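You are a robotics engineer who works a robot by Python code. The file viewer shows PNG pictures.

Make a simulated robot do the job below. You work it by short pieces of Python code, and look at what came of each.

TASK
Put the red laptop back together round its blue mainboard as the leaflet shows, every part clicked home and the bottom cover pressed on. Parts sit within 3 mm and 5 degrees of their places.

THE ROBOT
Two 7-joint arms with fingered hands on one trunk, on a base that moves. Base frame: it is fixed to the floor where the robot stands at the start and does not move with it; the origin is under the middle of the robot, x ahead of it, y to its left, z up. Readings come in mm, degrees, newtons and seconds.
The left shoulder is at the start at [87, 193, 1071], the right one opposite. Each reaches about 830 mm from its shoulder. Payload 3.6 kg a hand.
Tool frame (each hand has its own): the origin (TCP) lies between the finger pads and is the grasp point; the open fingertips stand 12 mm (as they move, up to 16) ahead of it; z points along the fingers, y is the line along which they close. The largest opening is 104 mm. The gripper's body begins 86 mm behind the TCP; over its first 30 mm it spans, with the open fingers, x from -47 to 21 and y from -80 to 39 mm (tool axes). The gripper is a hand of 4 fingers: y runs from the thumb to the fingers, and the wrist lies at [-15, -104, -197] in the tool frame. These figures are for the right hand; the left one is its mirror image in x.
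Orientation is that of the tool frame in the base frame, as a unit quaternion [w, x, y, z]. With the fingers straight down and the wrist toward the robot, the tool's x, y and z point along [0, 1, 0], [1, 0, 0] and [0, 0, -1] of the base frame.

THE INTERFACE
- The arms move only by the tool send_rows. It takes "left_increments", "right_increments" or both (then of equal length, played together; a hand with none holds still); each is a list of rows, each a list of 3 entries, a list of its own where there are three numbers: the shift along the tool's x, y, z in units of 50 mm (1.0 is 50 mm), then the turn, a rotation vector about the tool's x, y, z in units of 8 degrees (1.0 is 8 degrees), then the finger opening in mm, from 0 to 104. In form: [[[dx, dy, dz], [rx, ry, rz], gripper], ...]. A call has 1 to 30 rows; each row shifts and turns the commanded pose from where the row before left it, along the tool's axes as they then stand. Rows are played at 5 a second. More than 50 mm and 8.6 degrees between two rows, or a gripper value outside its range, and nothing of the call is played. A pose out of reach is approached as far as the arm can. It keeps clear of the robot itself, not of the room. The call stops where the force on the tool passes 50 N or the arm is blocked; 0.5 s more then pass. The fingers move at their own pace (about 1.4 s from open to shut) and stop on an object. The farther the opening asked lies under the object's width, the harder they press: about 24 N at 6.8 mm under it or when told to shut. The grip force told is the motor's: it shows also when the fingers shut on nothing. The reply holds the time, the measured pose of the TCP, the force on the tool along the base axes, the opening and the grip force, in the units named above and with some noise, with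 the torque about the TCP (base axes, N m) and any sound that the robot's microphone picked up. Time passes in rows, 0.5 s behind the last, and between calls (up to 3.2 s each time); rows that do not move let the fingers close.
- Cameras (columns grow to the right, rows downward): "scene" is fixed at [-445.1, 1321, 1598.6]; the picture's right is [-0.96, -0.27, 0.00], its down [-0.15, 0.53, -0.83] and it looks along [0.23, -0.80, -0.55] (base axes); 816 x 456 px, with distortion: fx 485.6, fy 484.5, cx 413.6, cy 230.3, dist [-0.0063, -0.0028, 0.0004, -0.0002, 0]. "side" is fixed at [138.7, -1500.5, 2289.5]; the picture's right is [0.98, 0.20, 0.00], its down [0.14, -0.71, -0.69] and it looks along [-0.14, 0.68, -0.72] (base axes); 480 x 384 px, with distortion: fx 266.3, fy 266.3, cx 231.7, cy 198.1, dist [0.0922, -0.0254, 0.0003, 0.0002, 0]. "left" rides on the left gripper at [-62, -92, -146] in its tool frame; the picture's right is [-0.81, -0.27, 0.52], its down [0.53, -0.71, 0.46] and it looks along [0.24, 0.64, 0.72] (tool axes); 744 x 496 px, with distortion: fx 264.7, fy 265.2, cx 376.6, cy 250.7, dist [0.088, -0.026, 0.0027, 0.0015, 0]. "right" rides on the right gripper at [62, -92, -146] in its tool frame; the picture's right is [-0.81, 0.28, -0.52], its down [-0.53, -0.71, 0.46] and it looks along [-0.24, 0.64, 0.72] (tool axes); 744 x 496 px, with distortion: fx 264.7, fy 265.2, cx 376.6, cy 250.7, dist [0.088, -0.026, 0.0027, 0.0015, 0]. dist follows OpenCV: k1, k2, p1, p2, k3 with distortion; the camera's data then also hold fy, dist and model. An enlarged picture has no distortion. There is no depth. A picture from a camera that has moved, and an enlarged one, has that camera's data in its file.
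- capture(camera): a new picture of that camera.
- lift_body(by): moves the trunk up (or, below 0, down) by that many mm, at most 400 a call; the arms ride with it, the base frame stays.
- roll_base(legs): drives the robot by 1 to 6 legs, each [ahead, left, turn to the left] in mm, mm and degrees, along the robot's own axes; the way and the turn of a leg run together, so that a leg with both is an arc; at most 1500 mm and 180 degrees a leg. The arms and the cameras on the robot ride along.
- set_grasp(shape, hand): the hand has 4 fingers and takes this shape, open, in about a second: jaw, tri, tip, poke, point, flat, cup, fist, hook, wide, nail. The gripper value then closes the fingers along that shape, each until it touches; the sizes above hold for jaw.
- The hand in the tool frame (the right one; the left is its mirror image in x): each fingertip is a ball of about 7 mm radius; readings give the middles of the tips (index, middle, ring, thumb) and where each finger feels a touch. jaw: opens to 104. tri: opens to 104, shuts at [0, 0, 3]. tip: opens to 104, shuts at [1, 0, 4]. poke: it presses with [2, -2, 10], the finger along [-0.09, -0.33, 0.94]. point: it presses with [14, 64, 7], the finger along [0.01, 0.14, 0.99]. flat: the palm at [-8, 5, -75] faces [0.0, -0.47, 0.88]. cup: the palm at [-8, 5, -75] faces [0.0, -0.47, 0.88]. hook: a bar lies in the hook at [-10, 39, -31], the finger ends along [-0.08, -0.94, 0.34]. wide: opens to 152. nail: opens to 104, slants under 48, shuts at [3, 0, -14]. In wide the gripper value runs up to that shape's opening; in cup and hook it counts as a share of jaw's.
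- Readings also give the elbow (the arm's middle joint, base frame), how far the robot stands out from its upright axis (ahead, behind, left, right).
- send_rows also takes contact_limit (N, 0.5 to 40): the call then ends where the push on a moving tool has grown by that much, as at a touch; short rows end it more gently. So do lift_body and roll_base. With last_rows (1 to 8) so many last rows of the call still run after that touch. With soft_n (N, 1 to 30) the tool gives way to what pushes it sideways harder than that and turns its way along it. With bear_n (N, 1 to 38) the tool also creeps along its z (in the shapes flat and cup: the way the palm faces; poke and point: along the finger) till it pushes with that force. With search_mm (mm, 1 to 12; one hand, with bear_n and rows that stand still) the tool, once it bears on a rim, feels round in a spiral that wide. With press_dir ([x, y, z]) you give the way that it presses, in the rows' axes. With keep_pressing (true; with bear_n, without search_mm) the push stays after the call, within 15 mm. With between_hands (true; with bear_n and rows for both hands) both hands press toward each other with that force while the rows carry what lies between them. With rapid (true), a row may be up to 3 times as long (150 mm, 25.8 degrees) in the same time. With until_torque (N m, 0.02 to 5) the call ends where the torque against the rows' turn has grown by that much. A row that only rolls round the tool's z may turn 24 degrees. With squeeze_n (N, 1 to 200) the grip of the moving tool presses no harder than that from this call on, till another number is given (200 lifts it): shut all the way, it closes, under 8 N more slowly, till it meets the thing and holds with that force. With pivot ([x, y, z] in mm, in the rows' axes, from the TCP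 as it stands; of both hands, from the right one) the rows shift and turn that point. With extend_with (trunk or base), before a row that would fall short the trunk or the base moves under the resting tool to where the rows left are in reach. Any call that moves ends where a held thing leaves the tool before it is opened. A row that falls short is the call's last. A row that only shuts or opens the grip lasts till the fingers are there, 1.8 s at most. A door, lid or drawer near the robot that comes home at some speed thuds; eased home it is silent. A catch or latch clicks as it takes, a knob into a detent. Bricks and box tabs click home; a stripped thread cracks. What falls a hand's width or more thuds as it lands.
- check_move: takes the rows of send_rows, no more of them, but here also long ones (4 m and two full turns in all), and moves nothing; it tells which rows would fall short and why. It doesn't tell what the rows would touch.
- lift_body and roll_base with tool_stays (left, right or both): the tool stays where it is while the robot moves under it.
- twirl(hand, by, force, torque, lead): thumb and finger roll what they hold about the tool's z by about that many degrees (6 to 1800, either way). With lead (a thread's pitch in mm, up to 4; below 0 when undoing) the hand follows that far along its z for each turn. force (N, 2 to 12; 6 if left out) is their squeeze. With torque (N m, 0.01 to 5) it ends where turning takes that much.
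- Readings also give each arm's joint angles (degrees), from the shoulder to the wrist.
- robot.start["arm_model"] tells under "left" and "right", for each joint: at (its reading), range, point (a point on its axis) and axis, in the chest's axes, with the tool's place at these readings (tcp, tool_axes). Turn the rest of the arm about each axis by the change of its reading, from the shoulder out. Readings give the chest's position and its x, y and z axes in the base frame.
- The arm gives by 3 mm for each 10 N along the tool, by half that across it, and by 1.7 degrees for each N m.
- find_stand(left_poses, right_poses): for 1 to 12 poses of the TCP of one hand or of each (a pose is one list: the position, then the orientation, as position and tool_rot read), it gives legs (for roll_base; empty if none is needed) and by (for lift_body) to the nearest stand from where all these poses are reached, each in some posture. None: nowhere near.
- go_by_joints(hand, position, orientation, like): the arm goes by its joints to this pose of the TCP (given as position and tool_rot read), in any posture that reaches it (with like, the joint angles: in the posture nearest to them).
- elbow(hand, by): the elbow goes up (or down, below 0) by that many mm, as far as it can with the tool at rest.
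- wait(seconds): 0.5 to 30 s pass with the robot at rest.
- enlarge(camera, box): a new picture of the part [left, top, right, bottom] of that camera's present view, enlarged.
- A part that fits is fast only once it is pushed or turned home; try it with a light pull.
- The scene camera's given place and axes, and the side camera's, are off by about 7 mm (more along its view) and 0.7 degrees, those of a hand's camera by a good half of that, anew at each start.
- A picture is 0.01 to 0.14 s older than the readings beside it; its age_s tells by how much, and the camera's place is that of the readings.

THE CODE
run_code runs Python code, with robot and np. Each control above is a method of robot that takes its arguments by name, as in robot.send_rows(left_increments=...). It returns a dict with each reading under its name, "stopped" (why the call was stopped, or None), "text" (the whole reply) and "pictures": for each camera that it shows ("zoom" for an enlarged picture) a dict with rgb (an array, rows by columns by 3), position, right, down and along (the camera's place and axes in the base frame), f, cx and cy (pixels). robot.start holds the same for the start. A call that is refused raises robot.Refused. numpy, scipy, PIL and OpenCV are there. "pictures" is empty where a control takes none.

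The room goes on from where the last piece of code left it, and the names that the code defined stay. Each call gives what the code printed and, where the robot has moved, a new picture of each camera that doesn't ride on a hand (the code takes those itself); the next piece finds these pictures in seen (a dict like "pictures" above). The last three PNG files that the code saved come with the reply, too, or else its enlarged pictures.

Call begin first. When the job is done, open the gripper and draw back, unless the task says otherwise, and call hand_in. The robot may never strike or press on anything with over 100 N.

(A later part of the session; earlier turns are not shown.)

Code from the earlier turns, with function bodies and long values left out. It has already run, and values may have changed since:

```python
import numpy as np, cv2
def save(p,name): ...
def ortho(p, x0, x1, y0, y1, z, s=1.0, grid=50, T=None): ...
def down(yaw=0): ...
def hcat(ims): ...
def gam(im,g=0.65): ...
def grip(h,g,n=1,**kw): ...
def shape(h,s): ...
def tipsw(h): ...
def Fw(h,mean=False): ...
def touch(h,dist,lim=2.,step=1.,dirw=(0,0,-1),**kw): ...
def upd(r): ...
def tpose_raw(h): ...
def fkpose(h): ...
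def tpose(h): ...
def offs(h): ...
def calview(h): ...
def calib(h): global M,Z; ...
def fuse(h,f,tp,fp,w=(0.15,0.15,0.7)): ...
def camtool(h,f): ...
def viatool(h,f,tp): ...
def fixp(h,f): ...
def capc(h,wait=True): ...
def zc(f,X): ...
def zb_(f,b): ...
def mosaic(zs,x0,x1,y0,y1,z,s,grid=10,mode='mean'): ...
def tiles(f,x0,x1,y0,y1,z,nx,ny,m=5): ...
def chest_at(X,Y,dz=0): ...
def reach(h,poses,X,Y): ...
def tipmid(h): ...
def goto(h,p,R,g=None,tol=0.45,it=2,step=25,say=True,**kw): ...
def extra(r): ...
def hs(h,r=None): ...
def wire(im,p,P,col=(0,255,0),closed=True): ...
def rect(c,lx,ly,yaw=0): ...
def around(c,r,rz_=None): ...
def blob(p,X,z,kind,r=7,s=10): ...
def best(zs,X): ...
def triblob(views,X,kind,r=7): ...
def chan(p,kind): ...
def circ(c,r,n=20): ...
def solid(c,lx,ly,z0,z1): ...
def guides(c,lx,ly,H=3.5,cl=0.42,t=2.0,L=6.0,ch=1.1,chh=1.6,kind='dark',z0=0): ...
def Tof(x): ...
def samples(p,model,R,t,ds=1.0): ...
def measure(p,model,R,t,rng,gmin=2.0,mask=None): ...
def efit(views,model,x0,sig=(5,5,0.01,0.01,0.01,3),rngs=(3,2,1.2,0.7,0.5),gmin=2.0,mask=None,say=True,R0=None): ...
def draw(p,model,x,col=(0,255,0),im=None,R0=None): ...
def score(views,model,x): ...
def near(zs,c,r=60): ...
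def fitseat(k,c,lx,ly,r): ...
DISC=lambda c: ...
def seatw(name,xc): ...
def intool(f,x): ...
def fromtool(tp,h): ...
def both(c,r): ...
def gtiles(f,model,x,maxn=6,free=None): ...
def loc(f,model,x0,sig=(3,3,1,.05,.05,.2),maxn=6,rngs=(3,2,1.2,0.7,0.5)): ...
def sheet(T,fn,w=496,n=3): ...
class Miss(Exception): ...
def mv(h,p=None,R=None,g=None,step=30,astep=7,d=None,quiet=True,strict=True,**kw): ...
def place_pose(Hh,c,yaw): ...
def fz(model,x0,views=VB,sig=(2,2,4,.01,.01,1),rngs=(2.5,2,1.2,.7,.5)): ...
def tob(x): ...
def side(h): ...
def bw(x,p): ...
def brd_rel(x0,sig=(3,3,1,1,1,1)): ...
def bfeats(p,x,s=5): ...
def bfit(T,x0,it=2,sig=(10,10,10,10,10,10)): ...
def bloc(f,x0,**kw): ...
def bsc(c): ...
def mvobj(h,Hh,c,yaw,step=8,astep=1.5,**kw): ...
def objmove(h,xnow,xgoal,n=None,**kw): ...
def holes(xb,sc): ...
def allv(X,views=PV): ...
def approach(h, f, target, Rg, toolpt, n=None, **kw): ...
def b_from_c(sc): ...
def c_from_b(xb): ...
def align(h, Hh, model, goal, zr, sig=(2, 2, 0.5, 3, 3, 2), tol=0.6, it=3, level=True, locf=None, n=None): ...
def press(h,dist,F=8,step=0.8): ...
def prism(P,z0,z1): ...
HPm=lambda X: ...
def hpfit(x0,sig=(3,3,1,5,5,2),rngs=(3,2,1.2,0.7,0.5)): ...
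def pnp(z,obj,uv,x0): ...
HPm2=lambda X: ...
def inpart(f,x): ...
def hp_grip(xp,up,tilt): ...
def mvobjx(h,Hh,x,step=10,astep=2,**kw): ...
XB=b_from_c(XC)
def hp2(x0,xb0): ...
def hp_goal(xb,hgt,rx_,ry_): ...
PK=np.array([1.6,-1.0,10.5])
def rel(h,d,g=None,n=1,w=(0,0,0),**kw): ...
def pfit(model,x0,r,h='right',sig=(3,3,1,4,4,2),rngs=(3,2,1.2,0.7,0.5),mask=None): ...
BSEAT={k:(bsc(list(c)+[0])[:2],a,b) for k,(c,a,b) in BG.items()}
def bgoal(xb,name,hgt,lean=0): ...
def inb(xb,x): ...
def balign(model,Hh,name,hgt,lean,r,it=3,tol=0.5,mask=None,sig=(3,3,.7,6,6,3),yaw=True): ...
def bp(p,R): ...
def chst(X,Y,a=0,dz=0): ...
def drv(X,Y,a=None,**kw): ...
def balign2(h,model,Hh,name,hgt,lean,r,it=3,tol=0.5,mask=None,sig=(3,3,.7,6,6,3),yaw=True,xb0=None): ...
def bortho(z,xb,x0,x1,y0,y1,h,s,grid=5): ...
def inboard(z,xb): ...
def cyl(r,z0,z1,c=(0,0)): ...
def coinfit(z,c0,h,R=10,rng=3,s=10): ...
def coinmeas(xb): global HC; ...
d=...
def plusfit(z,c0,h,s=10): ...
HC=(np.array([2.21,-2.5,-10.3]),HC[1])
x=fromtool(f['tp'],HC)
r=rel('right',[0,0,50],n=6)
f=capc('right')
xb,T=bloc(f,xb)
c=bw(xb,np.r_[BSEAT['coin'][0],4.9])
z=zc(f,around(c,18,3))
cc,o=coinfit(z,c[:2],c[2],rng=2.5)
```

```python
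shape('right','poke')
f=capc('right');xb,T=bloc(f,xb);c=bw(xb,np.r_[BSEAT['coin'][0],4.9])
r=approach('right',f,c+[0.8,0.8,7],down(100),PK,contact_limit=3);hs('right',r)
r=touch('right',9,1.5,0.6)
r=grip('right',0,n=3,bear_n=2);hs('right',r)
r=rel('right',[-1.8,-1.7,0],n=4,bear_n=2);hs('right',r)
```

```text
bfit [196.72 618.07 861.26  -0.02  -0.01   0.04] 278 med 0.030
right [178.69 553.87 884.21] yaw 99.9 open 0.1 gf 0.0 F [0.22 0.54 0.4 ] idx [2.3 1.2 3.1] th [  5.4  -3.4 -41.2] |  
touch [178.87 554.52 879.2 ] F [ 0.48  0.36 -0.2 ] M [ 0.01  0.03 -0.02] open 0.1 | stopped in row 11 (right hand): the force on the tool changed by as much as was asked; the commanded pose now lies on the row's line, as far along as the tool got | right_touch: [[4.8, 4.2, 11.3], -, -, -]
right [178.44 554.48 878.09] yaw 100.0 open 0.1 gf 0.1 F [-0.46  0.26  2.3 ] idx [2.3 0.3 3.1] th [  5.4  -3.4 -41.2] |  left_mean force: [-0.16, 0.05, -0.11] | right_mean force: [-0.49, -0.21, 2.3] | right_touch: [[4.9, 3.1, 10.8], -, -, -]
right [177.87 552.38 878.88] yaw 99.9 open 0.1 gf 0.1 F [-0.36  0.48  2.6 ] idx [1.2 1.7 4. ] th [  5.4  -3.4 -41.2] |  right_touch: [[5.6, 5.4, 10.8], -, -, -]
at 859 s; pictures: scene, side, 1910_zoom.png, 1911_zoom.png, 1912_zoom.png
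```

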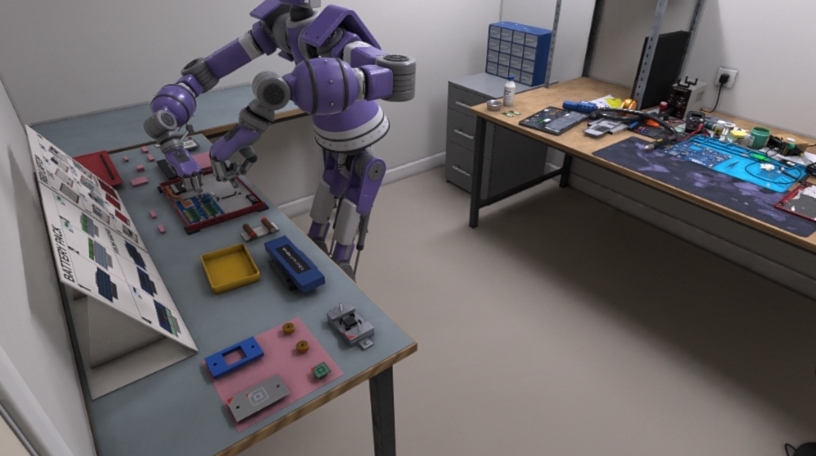

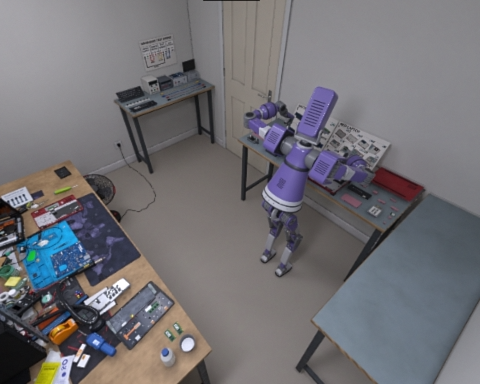

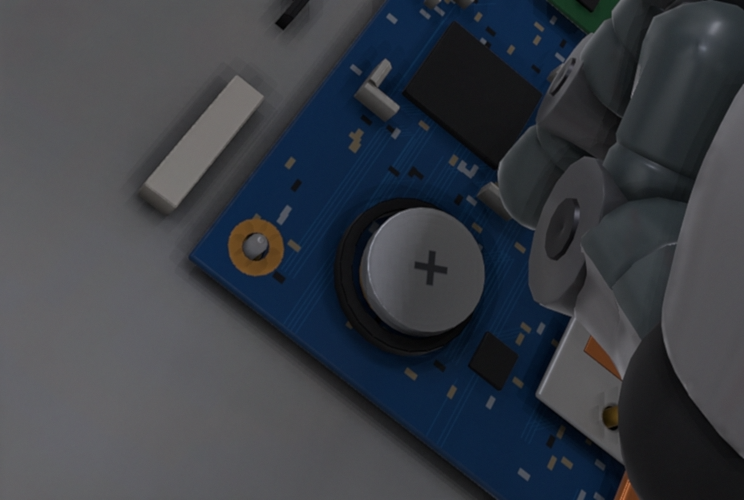

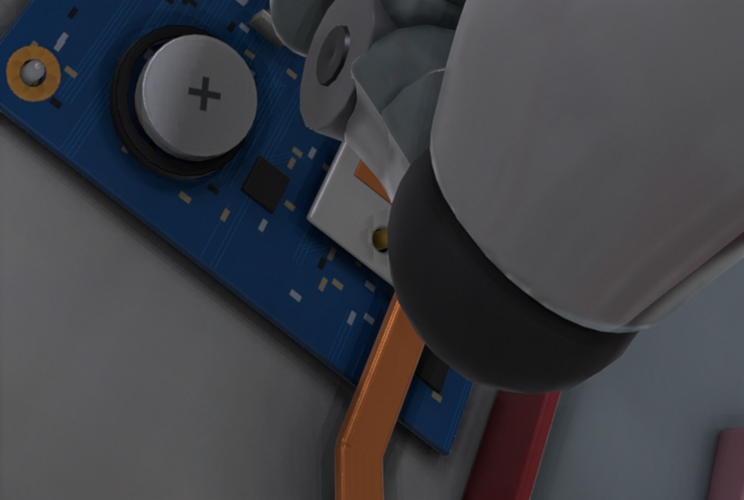

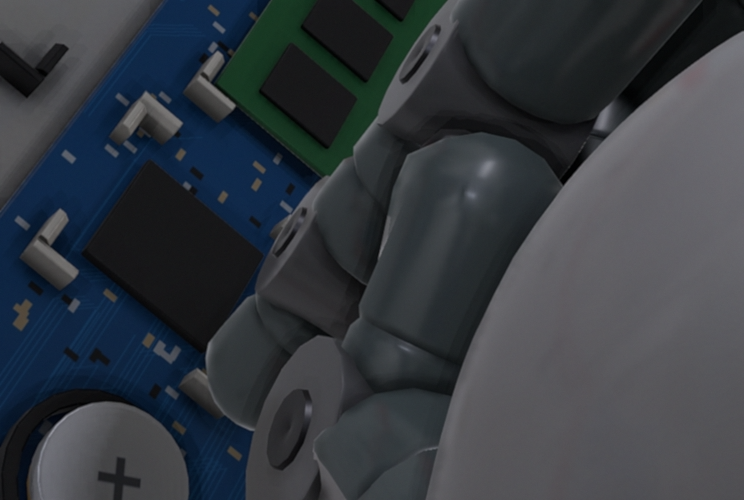

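```python
def coinlook(xb):
    f=capc('right');xb,T=bloc(f,xb);c=bw(xb,np.r_[BSEAT['coin'][0],4.9])
    z=zc(f,around(c,18,3));cc,o=coinfit(z,c[:2],c[2],rng=2.5);print(cc-c);save(hcat([gam(z['rgb']),o]),'a.png');return f,z,xb,c
f,z,xb,c=coinlook(xb);print(f['tp'][0]+f['tp'][1]@PK-c)
```

```text
bfit [196.96 618.54 862.12  -0.03  -0.11   0.04] 171 med 0.026
[-0.7 -0.9  0. ]
[-0.46 -0.94  1.66]
at 860 s; pictures: scene, side, a.png
```

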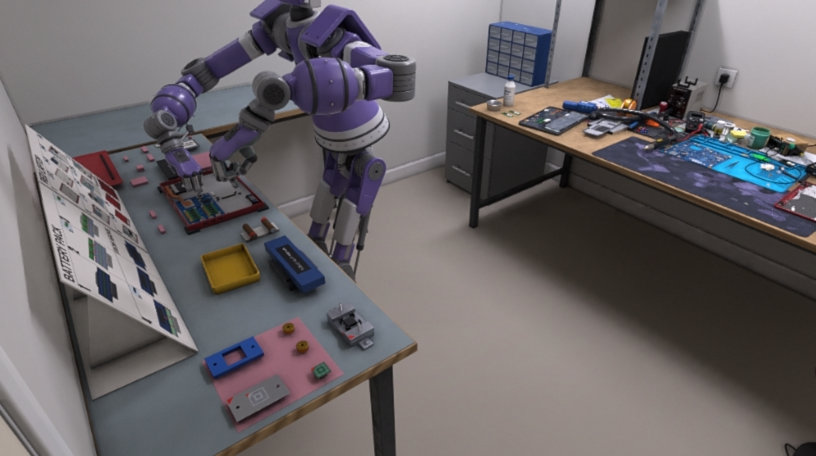

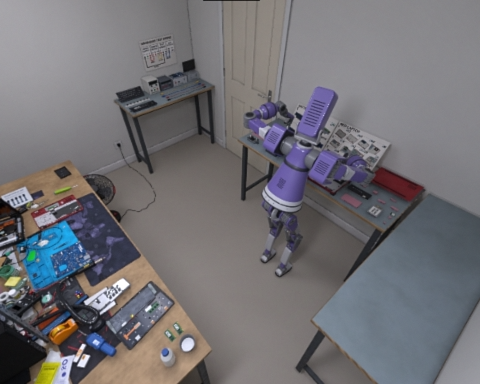

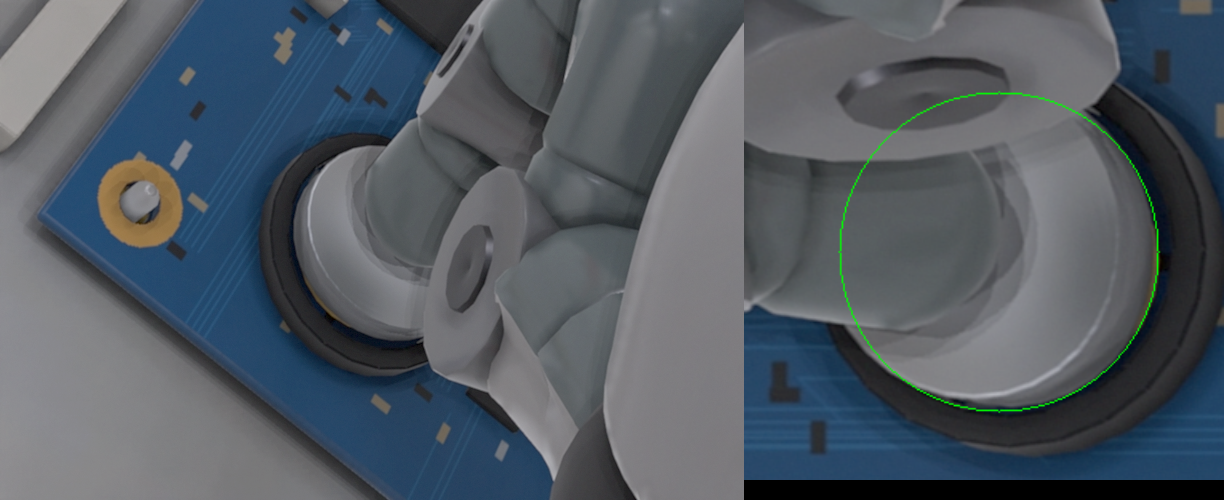

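```python
for F in(4,6,8):
    r=grip('right',0,n=3,bear_n=F);hs('right',r)
    if 'heard' in r['text']: break
f,z,xb,c=coinlook(xb);print(f['tp'][0]+f['tp'][1]@PK-c)
```

```text
right [177.6  553.26 878.16] yaw 99.9 open 0.1 gf 0.0 F [0.1  0.92 2.59] idx [1.9 0.3 3.4] th [  5.4  -3.4 -41.2] |  left_mean force: [-0.04, -0.34, -0.15] | right_mean force: [-0.67, 0.64, 2.59] | right_touch: [[4.9, 4.0, 10.8], -, -, -] | heard: snap
bfit [197.3  618.07 862.22  -0.08   0.    -0.  ] 135 med 0.029
[ 0.1 -0.2  0. ]
[-0.78  0.21  0.63]
at 861 s; pictures: scene, side, a.png
```

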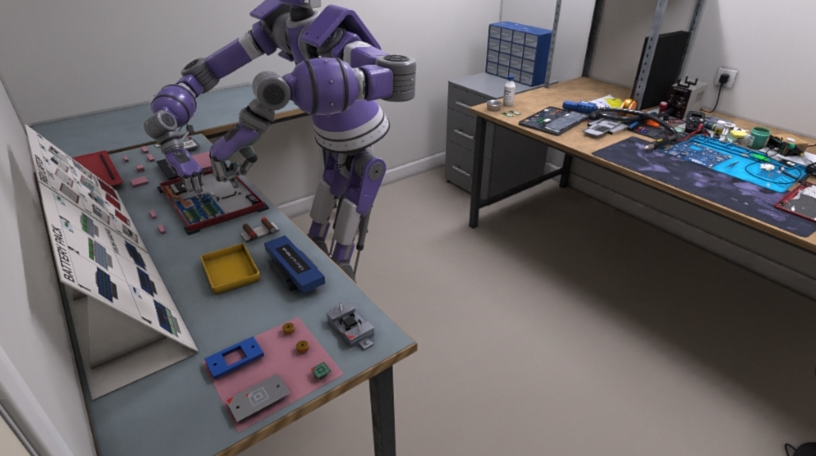

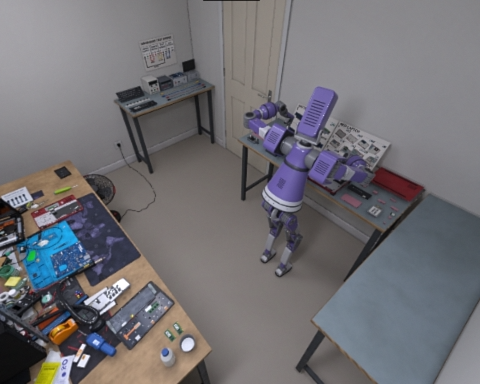

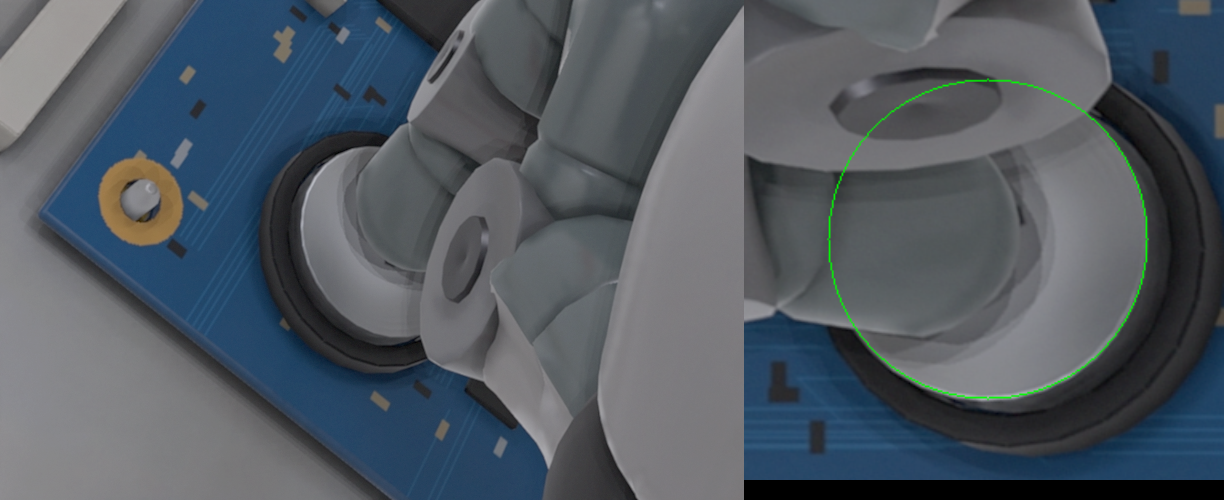

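```python
r=grip('right',0,n=3,bear_n=5);hs('right',r)
r=rel('right',[0,0,60],n=6)
f,z,xb,c=coinlook(xb)
shape('right','nail')
r=mv('right',[172,330,935],down(99),g=40)
drv(-270,260);hs('right')
r=mv('right',[172,25,900],down(99),g=40);hs('right',r)
f=capc('right');z=zc(f,around([169,23,853],35,3))
save(hcat([gam(f['rgb']),gam(z['rgb'])]),'b.png')
save(mosaic([z],135,205,-12,58,852.3,10,5),'c.png')
```

```text
right [176.94 552.05 877.64] yaw 99.9 open 0.1 gf 0.1 F [-0.28  1.18  4.45] idx [2.1 1.1 2.2] th [  5.4  -3.4 -41.2] |  left_mean force: [-0.22, -0.15, 0.13] | right_mean force: [-1.11, 0.49, 4.45] | right_touch: [[5.3, 4.6, 11.0], -, -, -]
bfit [196.46 618.43 861.29  -0.03   0.07   0.08] 287 med 0.024
[ 0.1 -0.1  0. ]
base [-270.78  258.29    0.25] None 
right [172.5   27.03 934.46] yaw 99.0 open 40.5 gf 0.1 F [-0.52 -0.14 -0.5 ] idx [  1.1  27.4 -13.5] th [  1.6 -27.7 -15.5] | 
right [171.56  25.88 901.96] yaw 99.0 open 40.5 gf 0.1 F [-0.24  0.32 -0.1 ] idx [  1.1  27.4 -13.5] th [  1.6 -27.7 -15.5] |
at 871 s; pictures: scene, side, a.png, b.png, c.png
```

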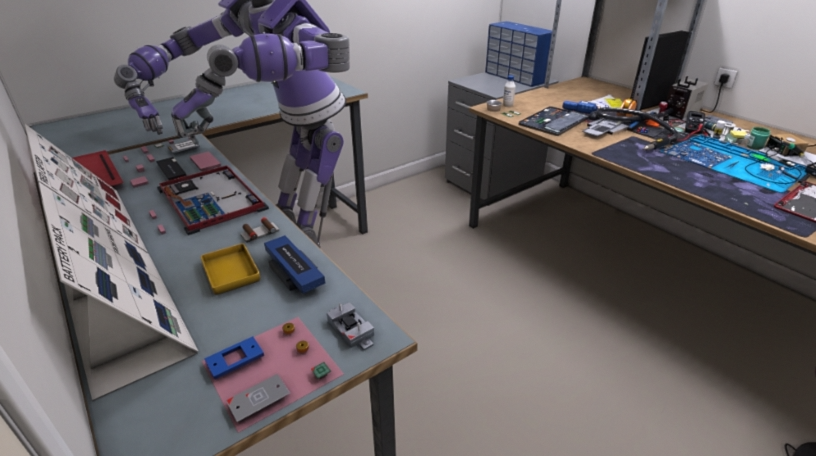

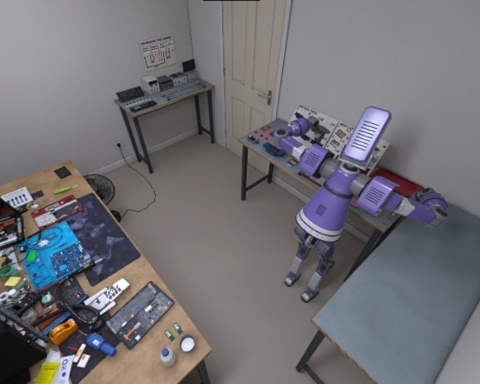

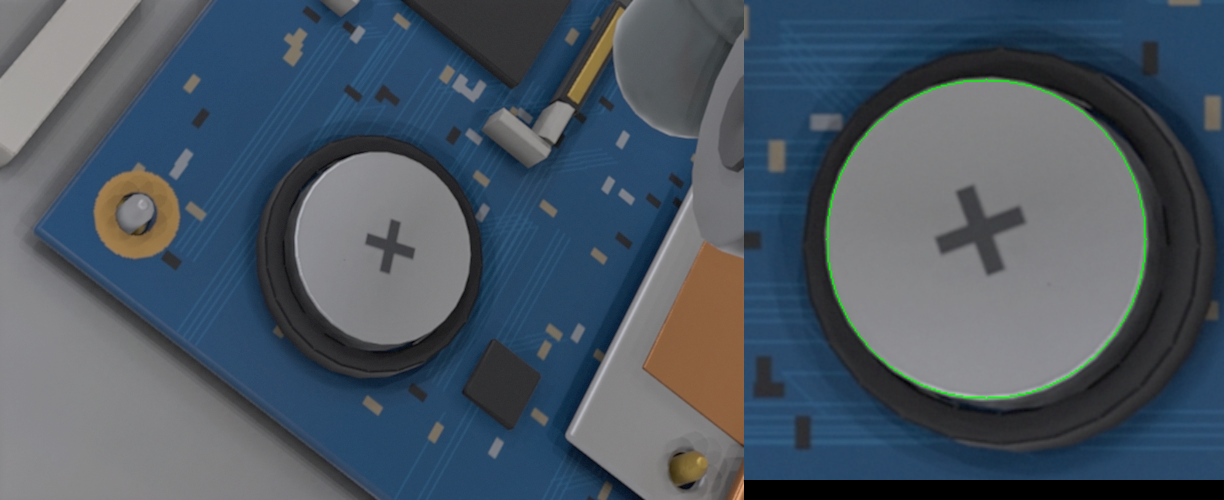

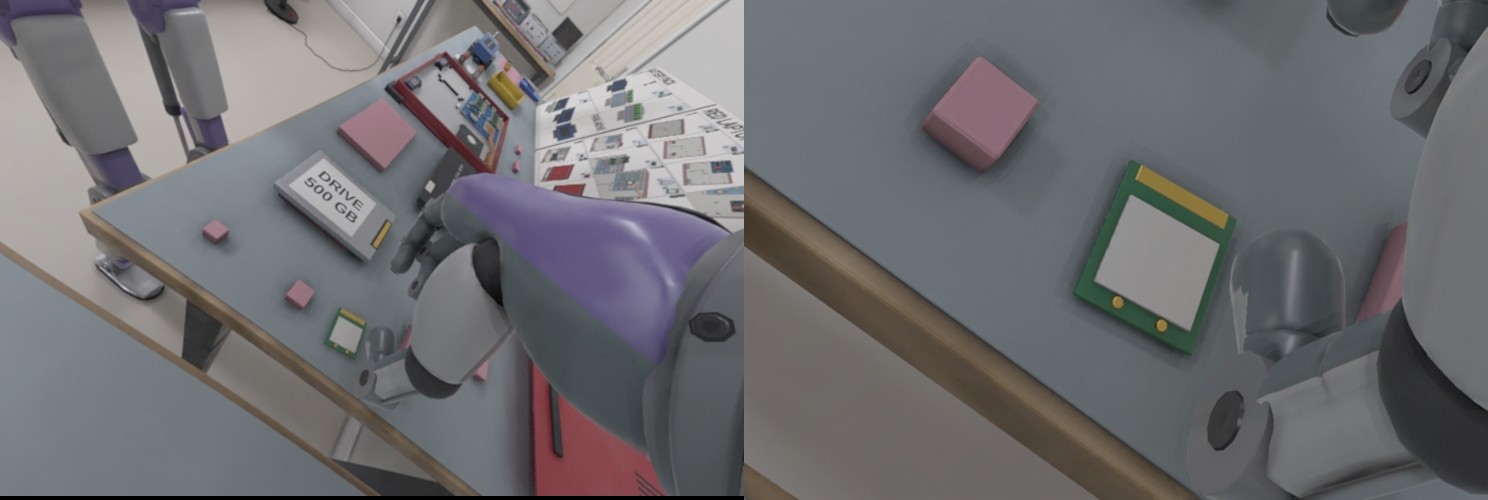

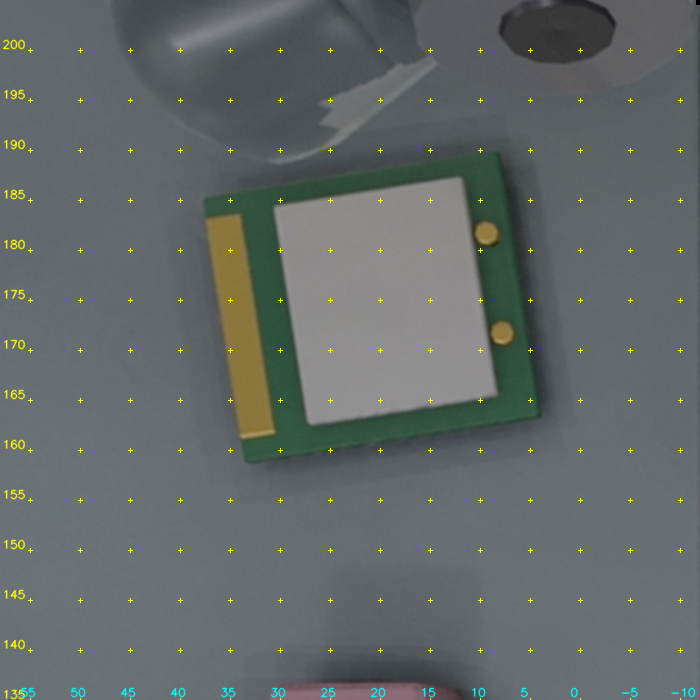

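```python
def bx(cx,cy,lx,ly,z0,z1): return np.array([[cx+a*lx/2,cy+b*ly/2,z] for z in(z0,z1) for a,b in((1,1),(1,-1),(-1,-1),(-1,1))])
WIFI=[(bx(0,0,30,26.6,-0.8,0),'green'),(bx(-1.96,0,19,22,0.1,1.3),'bright'),(bx(13.1,0,3.4,22.3,0.05,0.3),'gold')]
xw=efit([z],WIFI,np.array([174.3,20.8,852.3,0,0,99.]),sig=(2,2,1,.01,.01,2),rngs=(1.5,1,.6,.4));print(xw)
i1=draw(z,WIFI,xw)
r=grip('right',39,n=2)
r=approach('right',f,[xw[0],xw[1],xw[2]+4],down(xw[5]),[2.0,-0.5,-7],contact_limit=2);hs('right',r)
f,z,xw=pfit(WIFI,xw,28,sig=(2,2,1,.01,.01,2),rngs=(2,1.2,.7,.4));print(intool(f,xw)[0])
save(hcat([i1,draw(z,WIFI,xw)]),'a.png')
```

```text
efit [174.66  21.44 851.35  -0.     0.    98.99] n 246 med 0.06
[174.66  21.44 851.35  -0.     0.    98.99]
right [175.88  21.82 848.59] yaw 99.0 open 39.4 gf 0.1 F [ 0.42 -0.06 -0.4 ] idx [  0.8  26.4 -13. ] th [  0.8 -26.9 -14.7] |  
efit [174.87  21.86 851.49  -0.     0.    98.99] n 228 med 0.06
[ 0.88 -0.02 -2.79]
at 875 s; pictures: scene, side, a.png
```

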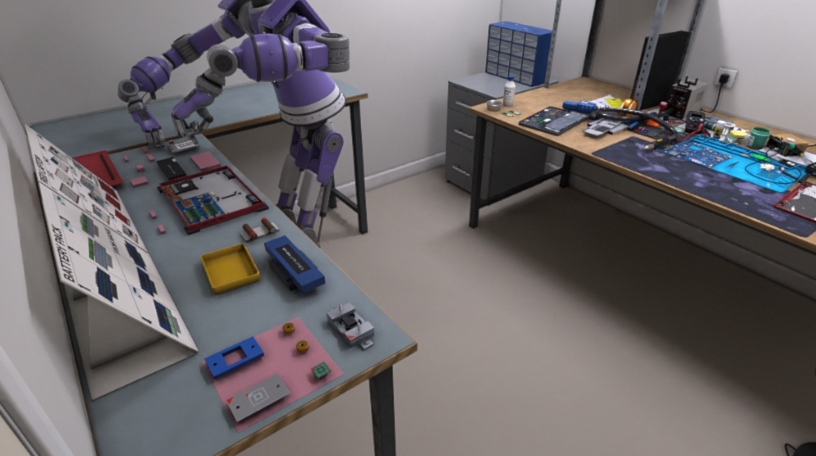

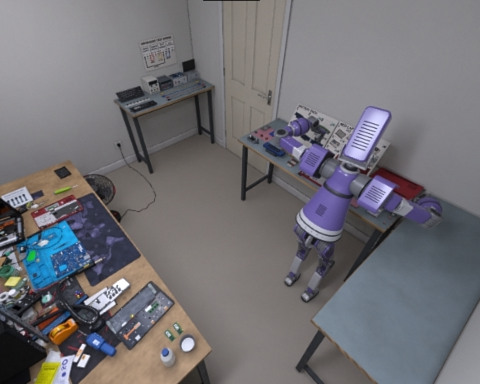

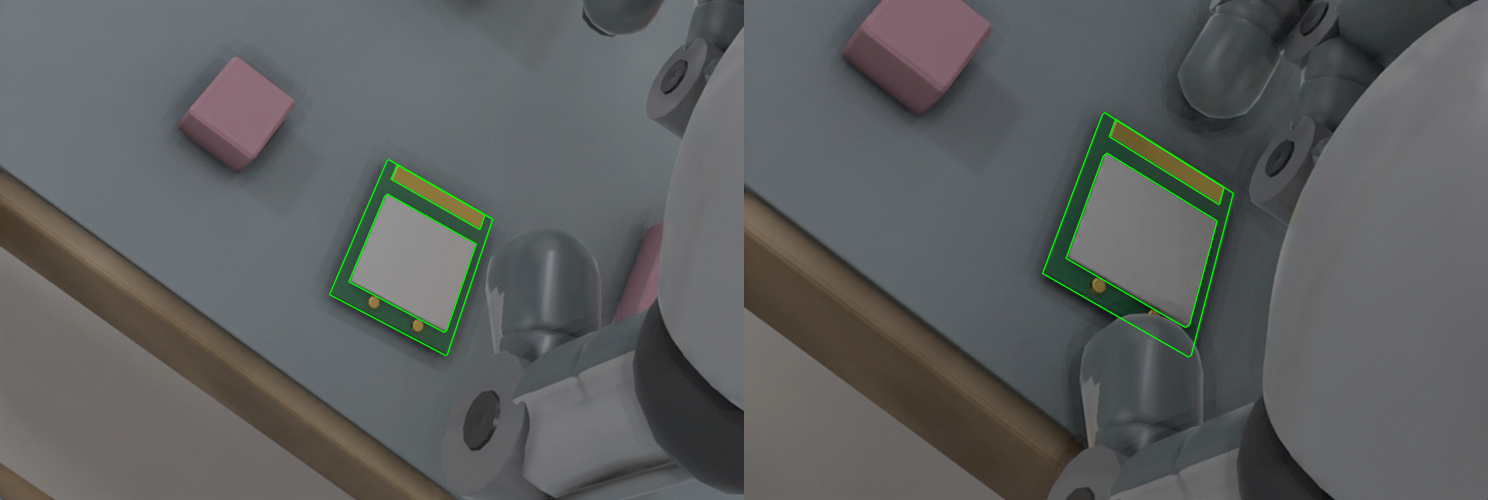

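```python
r=rel('right',[1.0,0.3,0],n=2)
r=touch('right',9,2.5,0.8)
r=grip('right',39,n=3,bear_n=3);hs('right',r)
r=grip('right',0,n=6,bear_n=3,squeeze_n=5);hs('right',r)
f,z,xw=pfit(WIFI,xw,28,sig=(2,2,1,5,5,3),rngs=(2,1.2,.7,.4));HW=intool(f,xw);print(HW[0])
i1=draw(z,WIFI,xw)
r=rel('right',[0,0,16],n=3);hs('right',r)
f,z,xw=pfit(WIFI,fromtool(tpose('right'),HW),28,sig=(2,2,1,8,8,3),rngs=(2,1.2,.7,.4));HW=intool(f,xw);print(HW[0])
save(hcat([i1,draw(z,WIFI,xw)]),'a.png')
```

```text
touch [177.61  22.92 844.92] F [-0.21 -1.04  0.4 ] M [-0.02  0.03 -0.01] open 38.5 | stopped in row 9 (right hand): the force on the tool changed by as much as was asked; the commanded pose now lies on the row's line, as far along as the tool got | right_touch: [[5.2, 22.7, -6.1], -, -, -]
right [176.93  22.82 844.23] yaw 99.0 open 38.7 gf 0.2 F [-0.02  0.11  2.1 ] idx [  2.4  27.1 -14.4] th [  0.8 -26.9 -14.7] |  left_mean force: [0.02, -0.13, -0.26] | right_mean force: [-0.1, 0.05, 2.1] | right_touch: [[4.3, 23.1, -7.5], -, -, -]
right [177.05  22.28 843.9 ] yaw 99.0 open 24.3 gf 5.0 F [-0.27  0.26  2.8 ] idx [  3.   18.6 -13.9] th [  2.6 -21.2 -15.1] |  left_mean force: [0.15, 0.11, -0.11] | right_mean force: [-0.37, -0.06, 2.8] | right_touch: [[0.9, 14.6, -8.1], -, -, [2.0, -14.0, -8.6]]
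efit [174.01  21.3  851.79  -0.76  -0.07  97.53] n 204 med 0.05
[ 3.11 -0.33 -7.9 ]
right [177.18  21.19 859.54] yaw 99.0 open 23.7 gf 4.7 F [-0.18  0.24 -0.2 ] idx [  2.7  19.3 -12.7] th [  2.6 -21.2 -15.1] |  right_touch: [[-0.5, 14.2, -7.3], -, -, [1.5, -15.7, -7.9]]
efit [173.34  20.36 867.03  -1.16   1.18  97.74] n 203 med 0.04
[ 3.23 -0.7  -8.03]
at 883 s; pictures: scene, side, a.png
```

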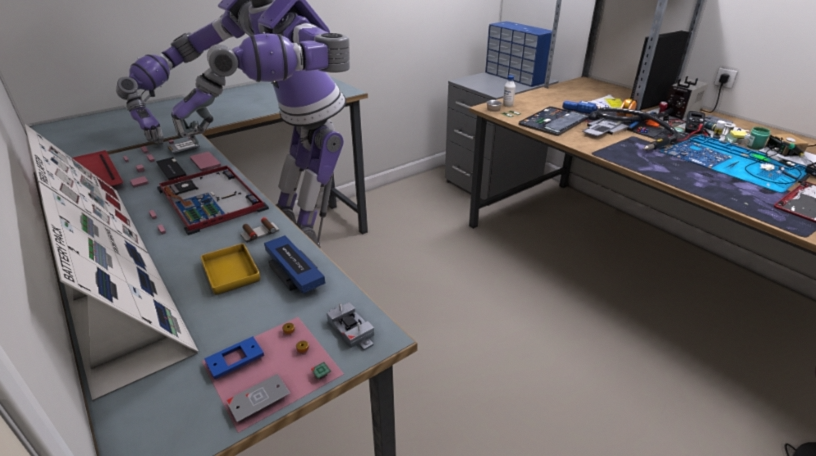

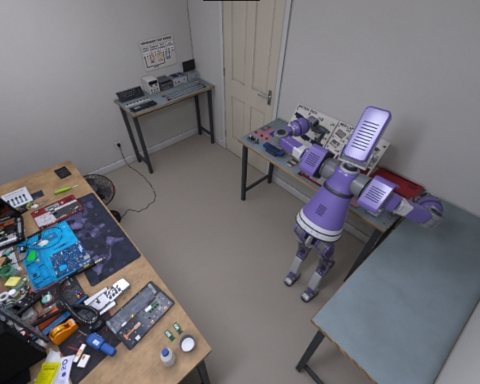

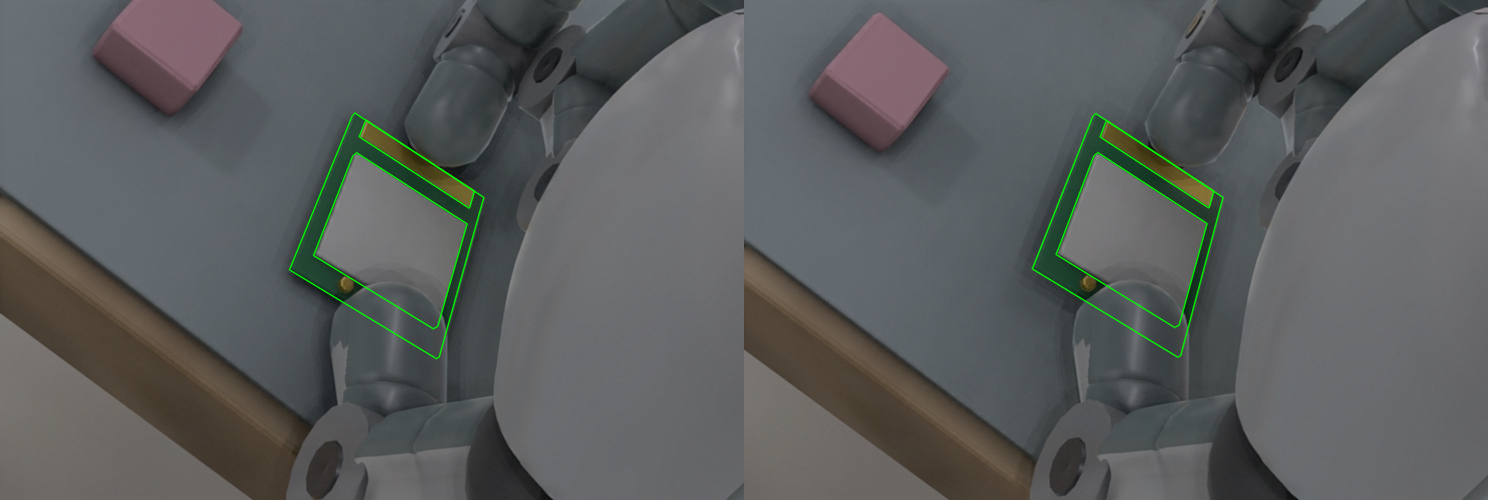

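```python
r=rel('right',[0,10,45],n=6)
r=mv('right',[172,240,905],down(1),step=15,astep=4);hs('right',r)
drv(-272,600);hs('right')
f=capc('right');xb,T=bloc(f,XB)
f,z,xw=pfit(WIFI,fromtool(tpose('right'),HW),28,sig=(2,2,1,8,8,3),rngs=(2,1.2,.7,.4));HW=intool(f,xw);print(HW[0])
r=objmove('right',xw,bgoal(xb,'wifi',20),n=8,contact_limit=3);hs('right',r)
f,z,xw,xb,HW=balign2('right',WIFI,HW,'wifi',11,0,28,xb0=xb,sig=(1.5,1.5,1.0,6,6,3))
save(hcat([gam(z['rgb']),draw(z,WIFI,xw)]),'a.png')
```

```text
right [170.61 240.75 905.  ] yaw 1.2 open 23.7 gf 4.8 F [-0.02 -0.14  0.4 ] idx [  3.   18.2 -14. ] th [  2.4 -21.5 -14.5] |  right_touch: [[-2.1, 14.0, -8.6], -, -, [0.8, -16.2, -7.8]]
base [-273.92  599.62    0.25] None right_touch: [[-1.4, 14.2, -7.6], -, -, [0.0, -14.9, -8.0]]
right [169.17 583.82 904.82] yaw 1.3 open 23.8 gf 4.9 F [ 0.19  0.9  -0.8 ] idx [  1.8  19.  -14.3] th [  2.4 -21.5 -14.5] | 
bfit [197.27 616.26 862.12  -0.04   0.05   0.03] 683 med 0.039
efit [168.07 586.5  912.64   0.6   -0.76   0.04] n 197 med 0.05
[ 2.86 -1.14 -7.75]
right [171.47 582.5  874.51] yaw 1.3 open 23.8 gf 4.9 F [ 0.04 -0.22  0.4 ] idx [  1.8  19.  -14.3] th [  2.4 -21.5 -14.5] |  right_touch: [[-1.6, 14.0, -7.7], -, -, [-0.6, -14.3, -8.0]]
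efit [169.79 586.41 882.03  -0.1   -0.24   0.16] n 208 med 0.05
bfit [197.09 616.56 862.07   0.01   0.07   0.06] 608 med 0.041
   off [-0.11  0.14  8.93 -0.12 -0.31  0.1 ] F [ 0.16  0.3  -0.15] H [ 2.72 -0.93 -7.51]
efit [169.91 586.06 873.17   0.35   0.04   0.22] n 207 med 0.05
bfit [197.23 616.25 862.68   0.01   0.09   0.06] 564 med 0.043
   off [-0.11  0.08 -0.55  0.34 -0.05  0.17] F [ 0.   -0.39 -0.02] H [ 2.64 -0.81 -7.34]
at 898 s; pictures: scene, side, a.png
```

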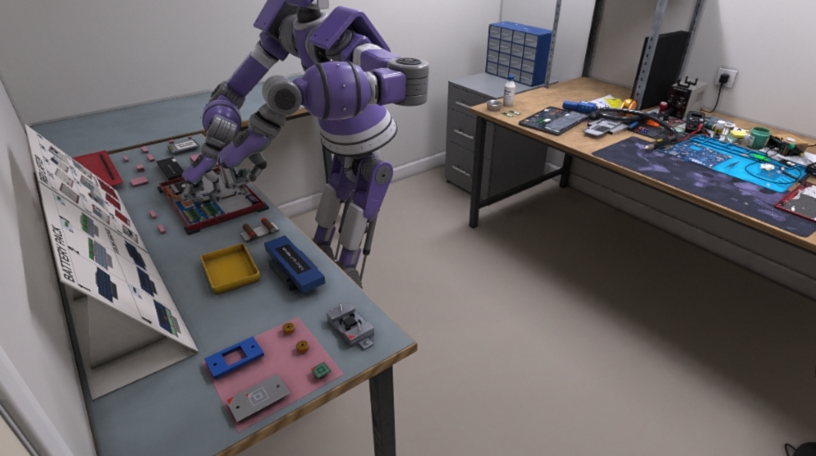

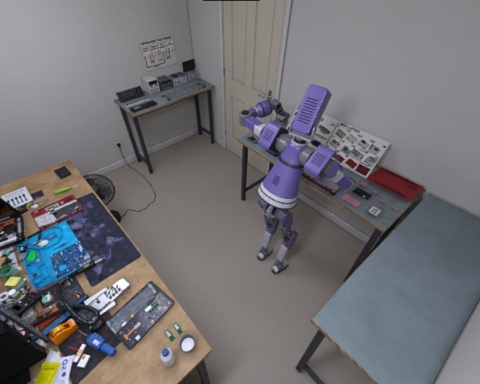

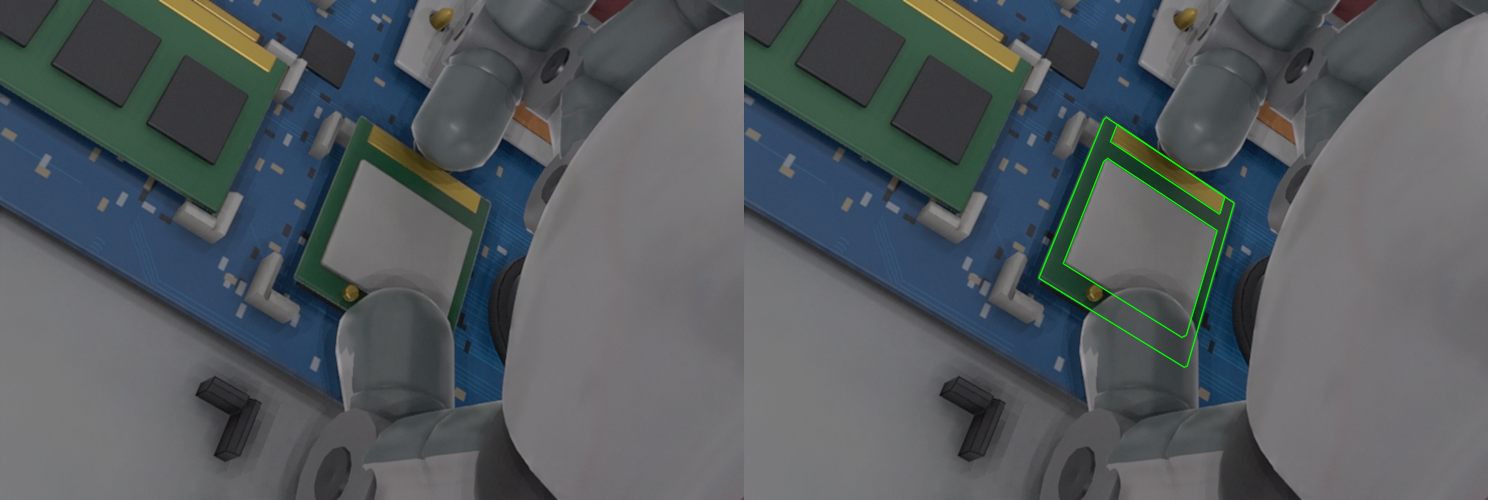

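```python
r=touch('right',8,1.5,0.6)
f,z,xw=pfit(WIFI,fromtool(tpose('right'),HW),28,sig=(1.5,1.5,1,6,6,3));xb,T=bloc(f,xb);print(inb(xb,xw)-np.r_[BSEAT['wifi'][0],0,0,0,0],intool(f,xw)[0])
save(hcat([gam(z['rgb']),draw(z,WIFI,xw)]),'a.png')
```

```text
touch [171.13 582.22 859.16] F [-0.38  0.34  1.1 ] M [ 0.04  0.   -0.04] open 23.3 | stopped in row 13 (right hand): the force on the tool changed by as much as was asked; the commanded pose now lies on the row's line, as far along as the tool got | right_touch: [[-0.3, 14.3, -8.5], -, -, [0.8, -15.0, -8.0]]
efit [170.57 584.94 866.51  -0.41   0.83   1.29] n 199 med 0.05
bfit [197.18 615.79 862.05   0.02   0.1    0.07] 545 med 0.046
[ 0.59 -0.57  4.42 -0.43  0.73  1.22] [ 2.55 -0.56 -7.07]
at 902 s; pictures: scene, side, a.png
```

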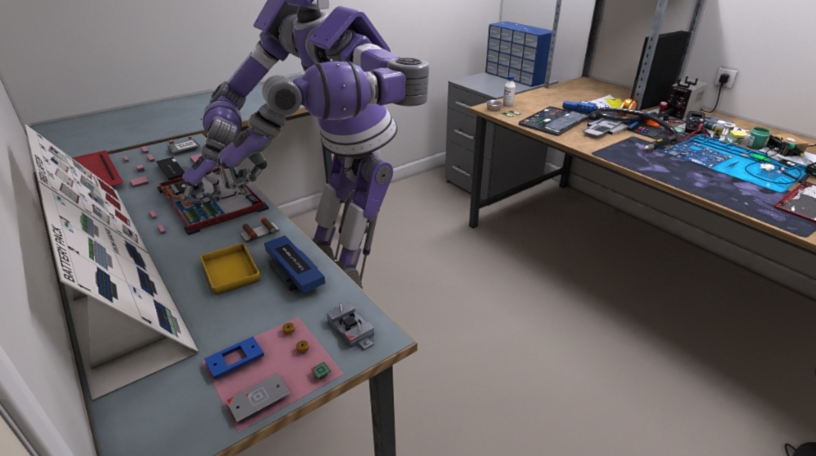

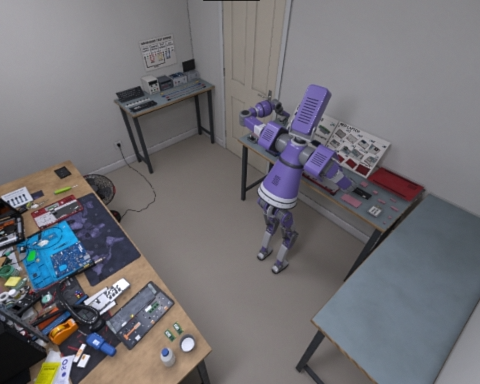

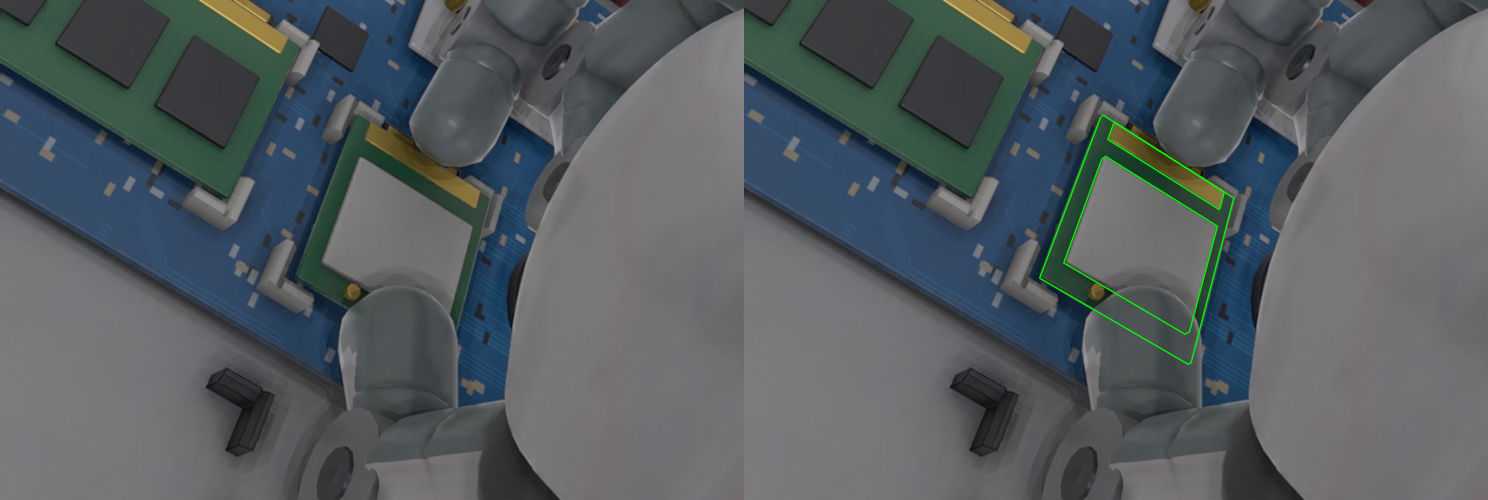

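```python
r=rel('right',[-0.5,0.5,-0.6],n=2);hs('right',r)
f,z,xw=pfit(WIFI,xw,28,sig=(1.5,1.5,1,6,6,3));xb,T=bloc(f,xb);print(inb(xb,xw)-np.r_[BSEAT['wifi'][0],0,0,0,0],intool(f,xw)[0])
r=grip('right',33,n=4);hs('right',r)
r=rel('right',[0,0,50],n=6);hs('right',r)
shape('right','poke')
f,z,xw=pfit(WIFI,xw,28,sig=(2,2,1.5,6,6,3));xb,T=bloc(f,xb);print(inb(xb,xw)-np.r_[BSEAT['wifi'][0],0,0,0,0])
save(hcat([gam(z['rgb']),draw(z,WIFI,xw)]),'a.png')
```

```text
right [171.27 582.9  859.43] yaw 1.2 open 23.3 gf 5.0 F [ 0.13 -1.16  1.8 ] idx [  3.1  19.1 -14.3] th [  2.  -20.8 -15. ] |  right_touch: [[-0.3, 14.5, -7.7], -, -, [0.8, -14.5, -8.1]]
efit [170.5  585.37 866.66  -0.25   0.97   1.82] n 202 med 0.05
bfit [197.32 616.04 862.46   0.     0.09   0.07] 576 med 0.047
[ 0.38 -0.38  4.16 -0.25  0.88  1.75] [ 2.33 -0.31 -6.93]
right [170.4  582.9  858.61] yaw 1.2 open 33.1 gf 0.0 F [ 0.02 -0.27  0.92] idx [  1.8  24.  -13. ] th [  2.3 -24.9 -15.3] |  left_mean force: [0.33, 0.15, 0.05] | right_mean force: [0.23, -0.15, 0.92]
right [170.12 583.61 909.21] yaw 1.4 open 33.1 gf 0.0 F [0.18 0.26 0.5 ] idx [  1.8  24.  -13. ] th [  2.3 -24.9 -15.3] |  
efit [169.88 585.82 866.21  -0.88   1.1    0.3 ] n 248 med 0.04
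bfit [197.23 616.02 862.17  -0.06   0.08   0.05] 661 med 0.040
[-0.13  0.07  3.96 -0.82  1.02  0.25]
at 909 s; pictures: scene, side, a.png
```

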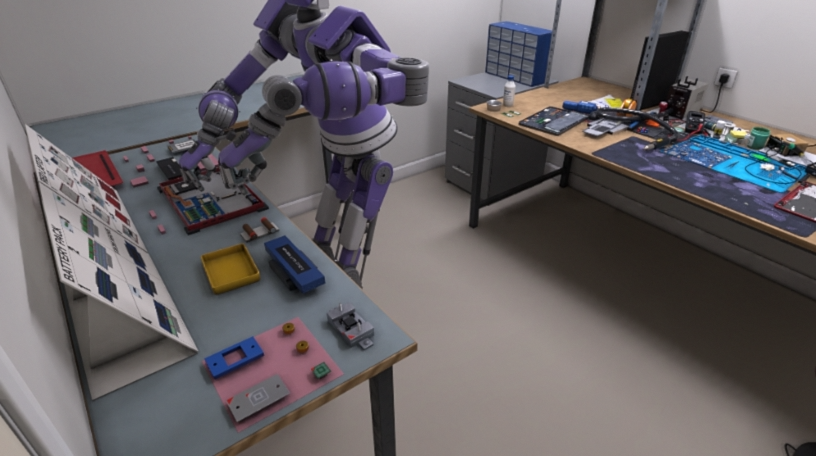

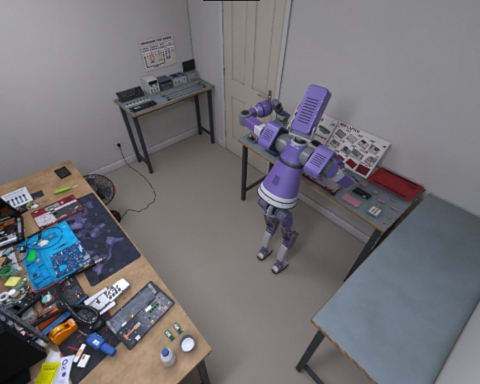

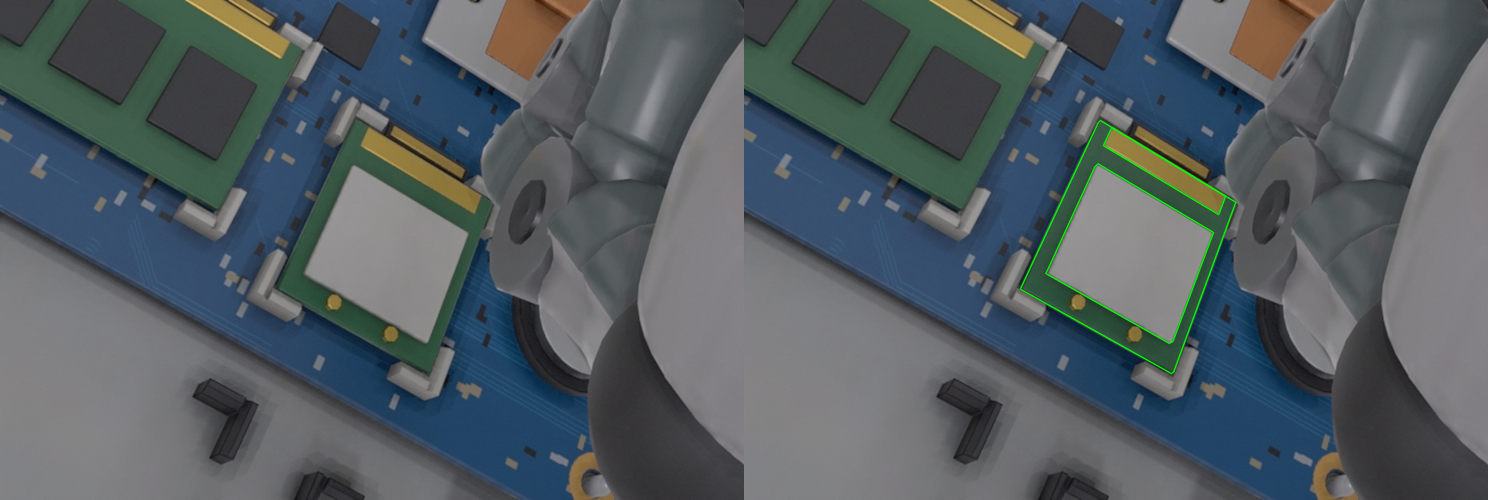

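```python
def press2(h,dist,Fs=(4,6,8)):
    r=touch(h,dist,2,0.7);sn='heard' in r['text']
    for F in Fs:
        r=grip(h,0,n=3,bear_n=F);hs(h,r)
        if sn: break
        sn='heard' in r['text']
    return sn
r=approach('right',f,xw[:3]+[0,0,8],down(0),PK,contact_limit=3);hs('right',r)
print(press2('right',12))
r=rel('right',[0,0,50],n=5)
f,z,xw=pfit(WIFI,xw,28,sig=(2,2,1.5,6,6,3));xb,T=bloc(f,xb);print(inb(xb,xw)-np.r_[BSEAT['wifi'][0],0,0,0,0])
save(hcat([gam(z['rgb']),draw(z,WIFI,xw)]),'a.png')
```

```text
right [170.8  584.69 884.86] yaw -0.0 open 0.0 gf 0.0 F [ 0.58 -0.44  0.1 ] idx [1.4 0.5 2.7] th [  5.5  -3.7 -40.9] |  
touch [172.06 584.16 879.81] F [0.14 0.48 1.2 ] M [ 0.03 -0.    0.  ] open 0.0 | stopped in row 11 (right hand): the force on the tool changed by as much as was asked; the commanded pose now lies on the row's line, as far along as the tool got | right_touch: [[4.8, 3.7, 11.4], -, -, -] | heard: snap
right [170.87 584.57 878.93] yaw -0.1 open 0.0 gf 0.1 F [ 0.87 -0.12  5.12] idx [ 3.  -0.8  1.7] th [  6.1  -3.9 -40.5] |  left_mean force: [0.45, 0.13, 0.07] | right_mean force: [0.62, 0.62, 5.12] | right_touch: [[5.2, 1.5, 9.8], -, -, -]
True
efit [170.32 586.71 866.61  -1.08   1.16   0.26] n 248 med 0.05
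bfit [197.57 616.89 862.47   0.     0.03   0.05] 635 med 0.035
[-0.02  0.1   4.13 -1.08  1.13  0.21]
at 920 s; pictures: scene, side, a.png
```

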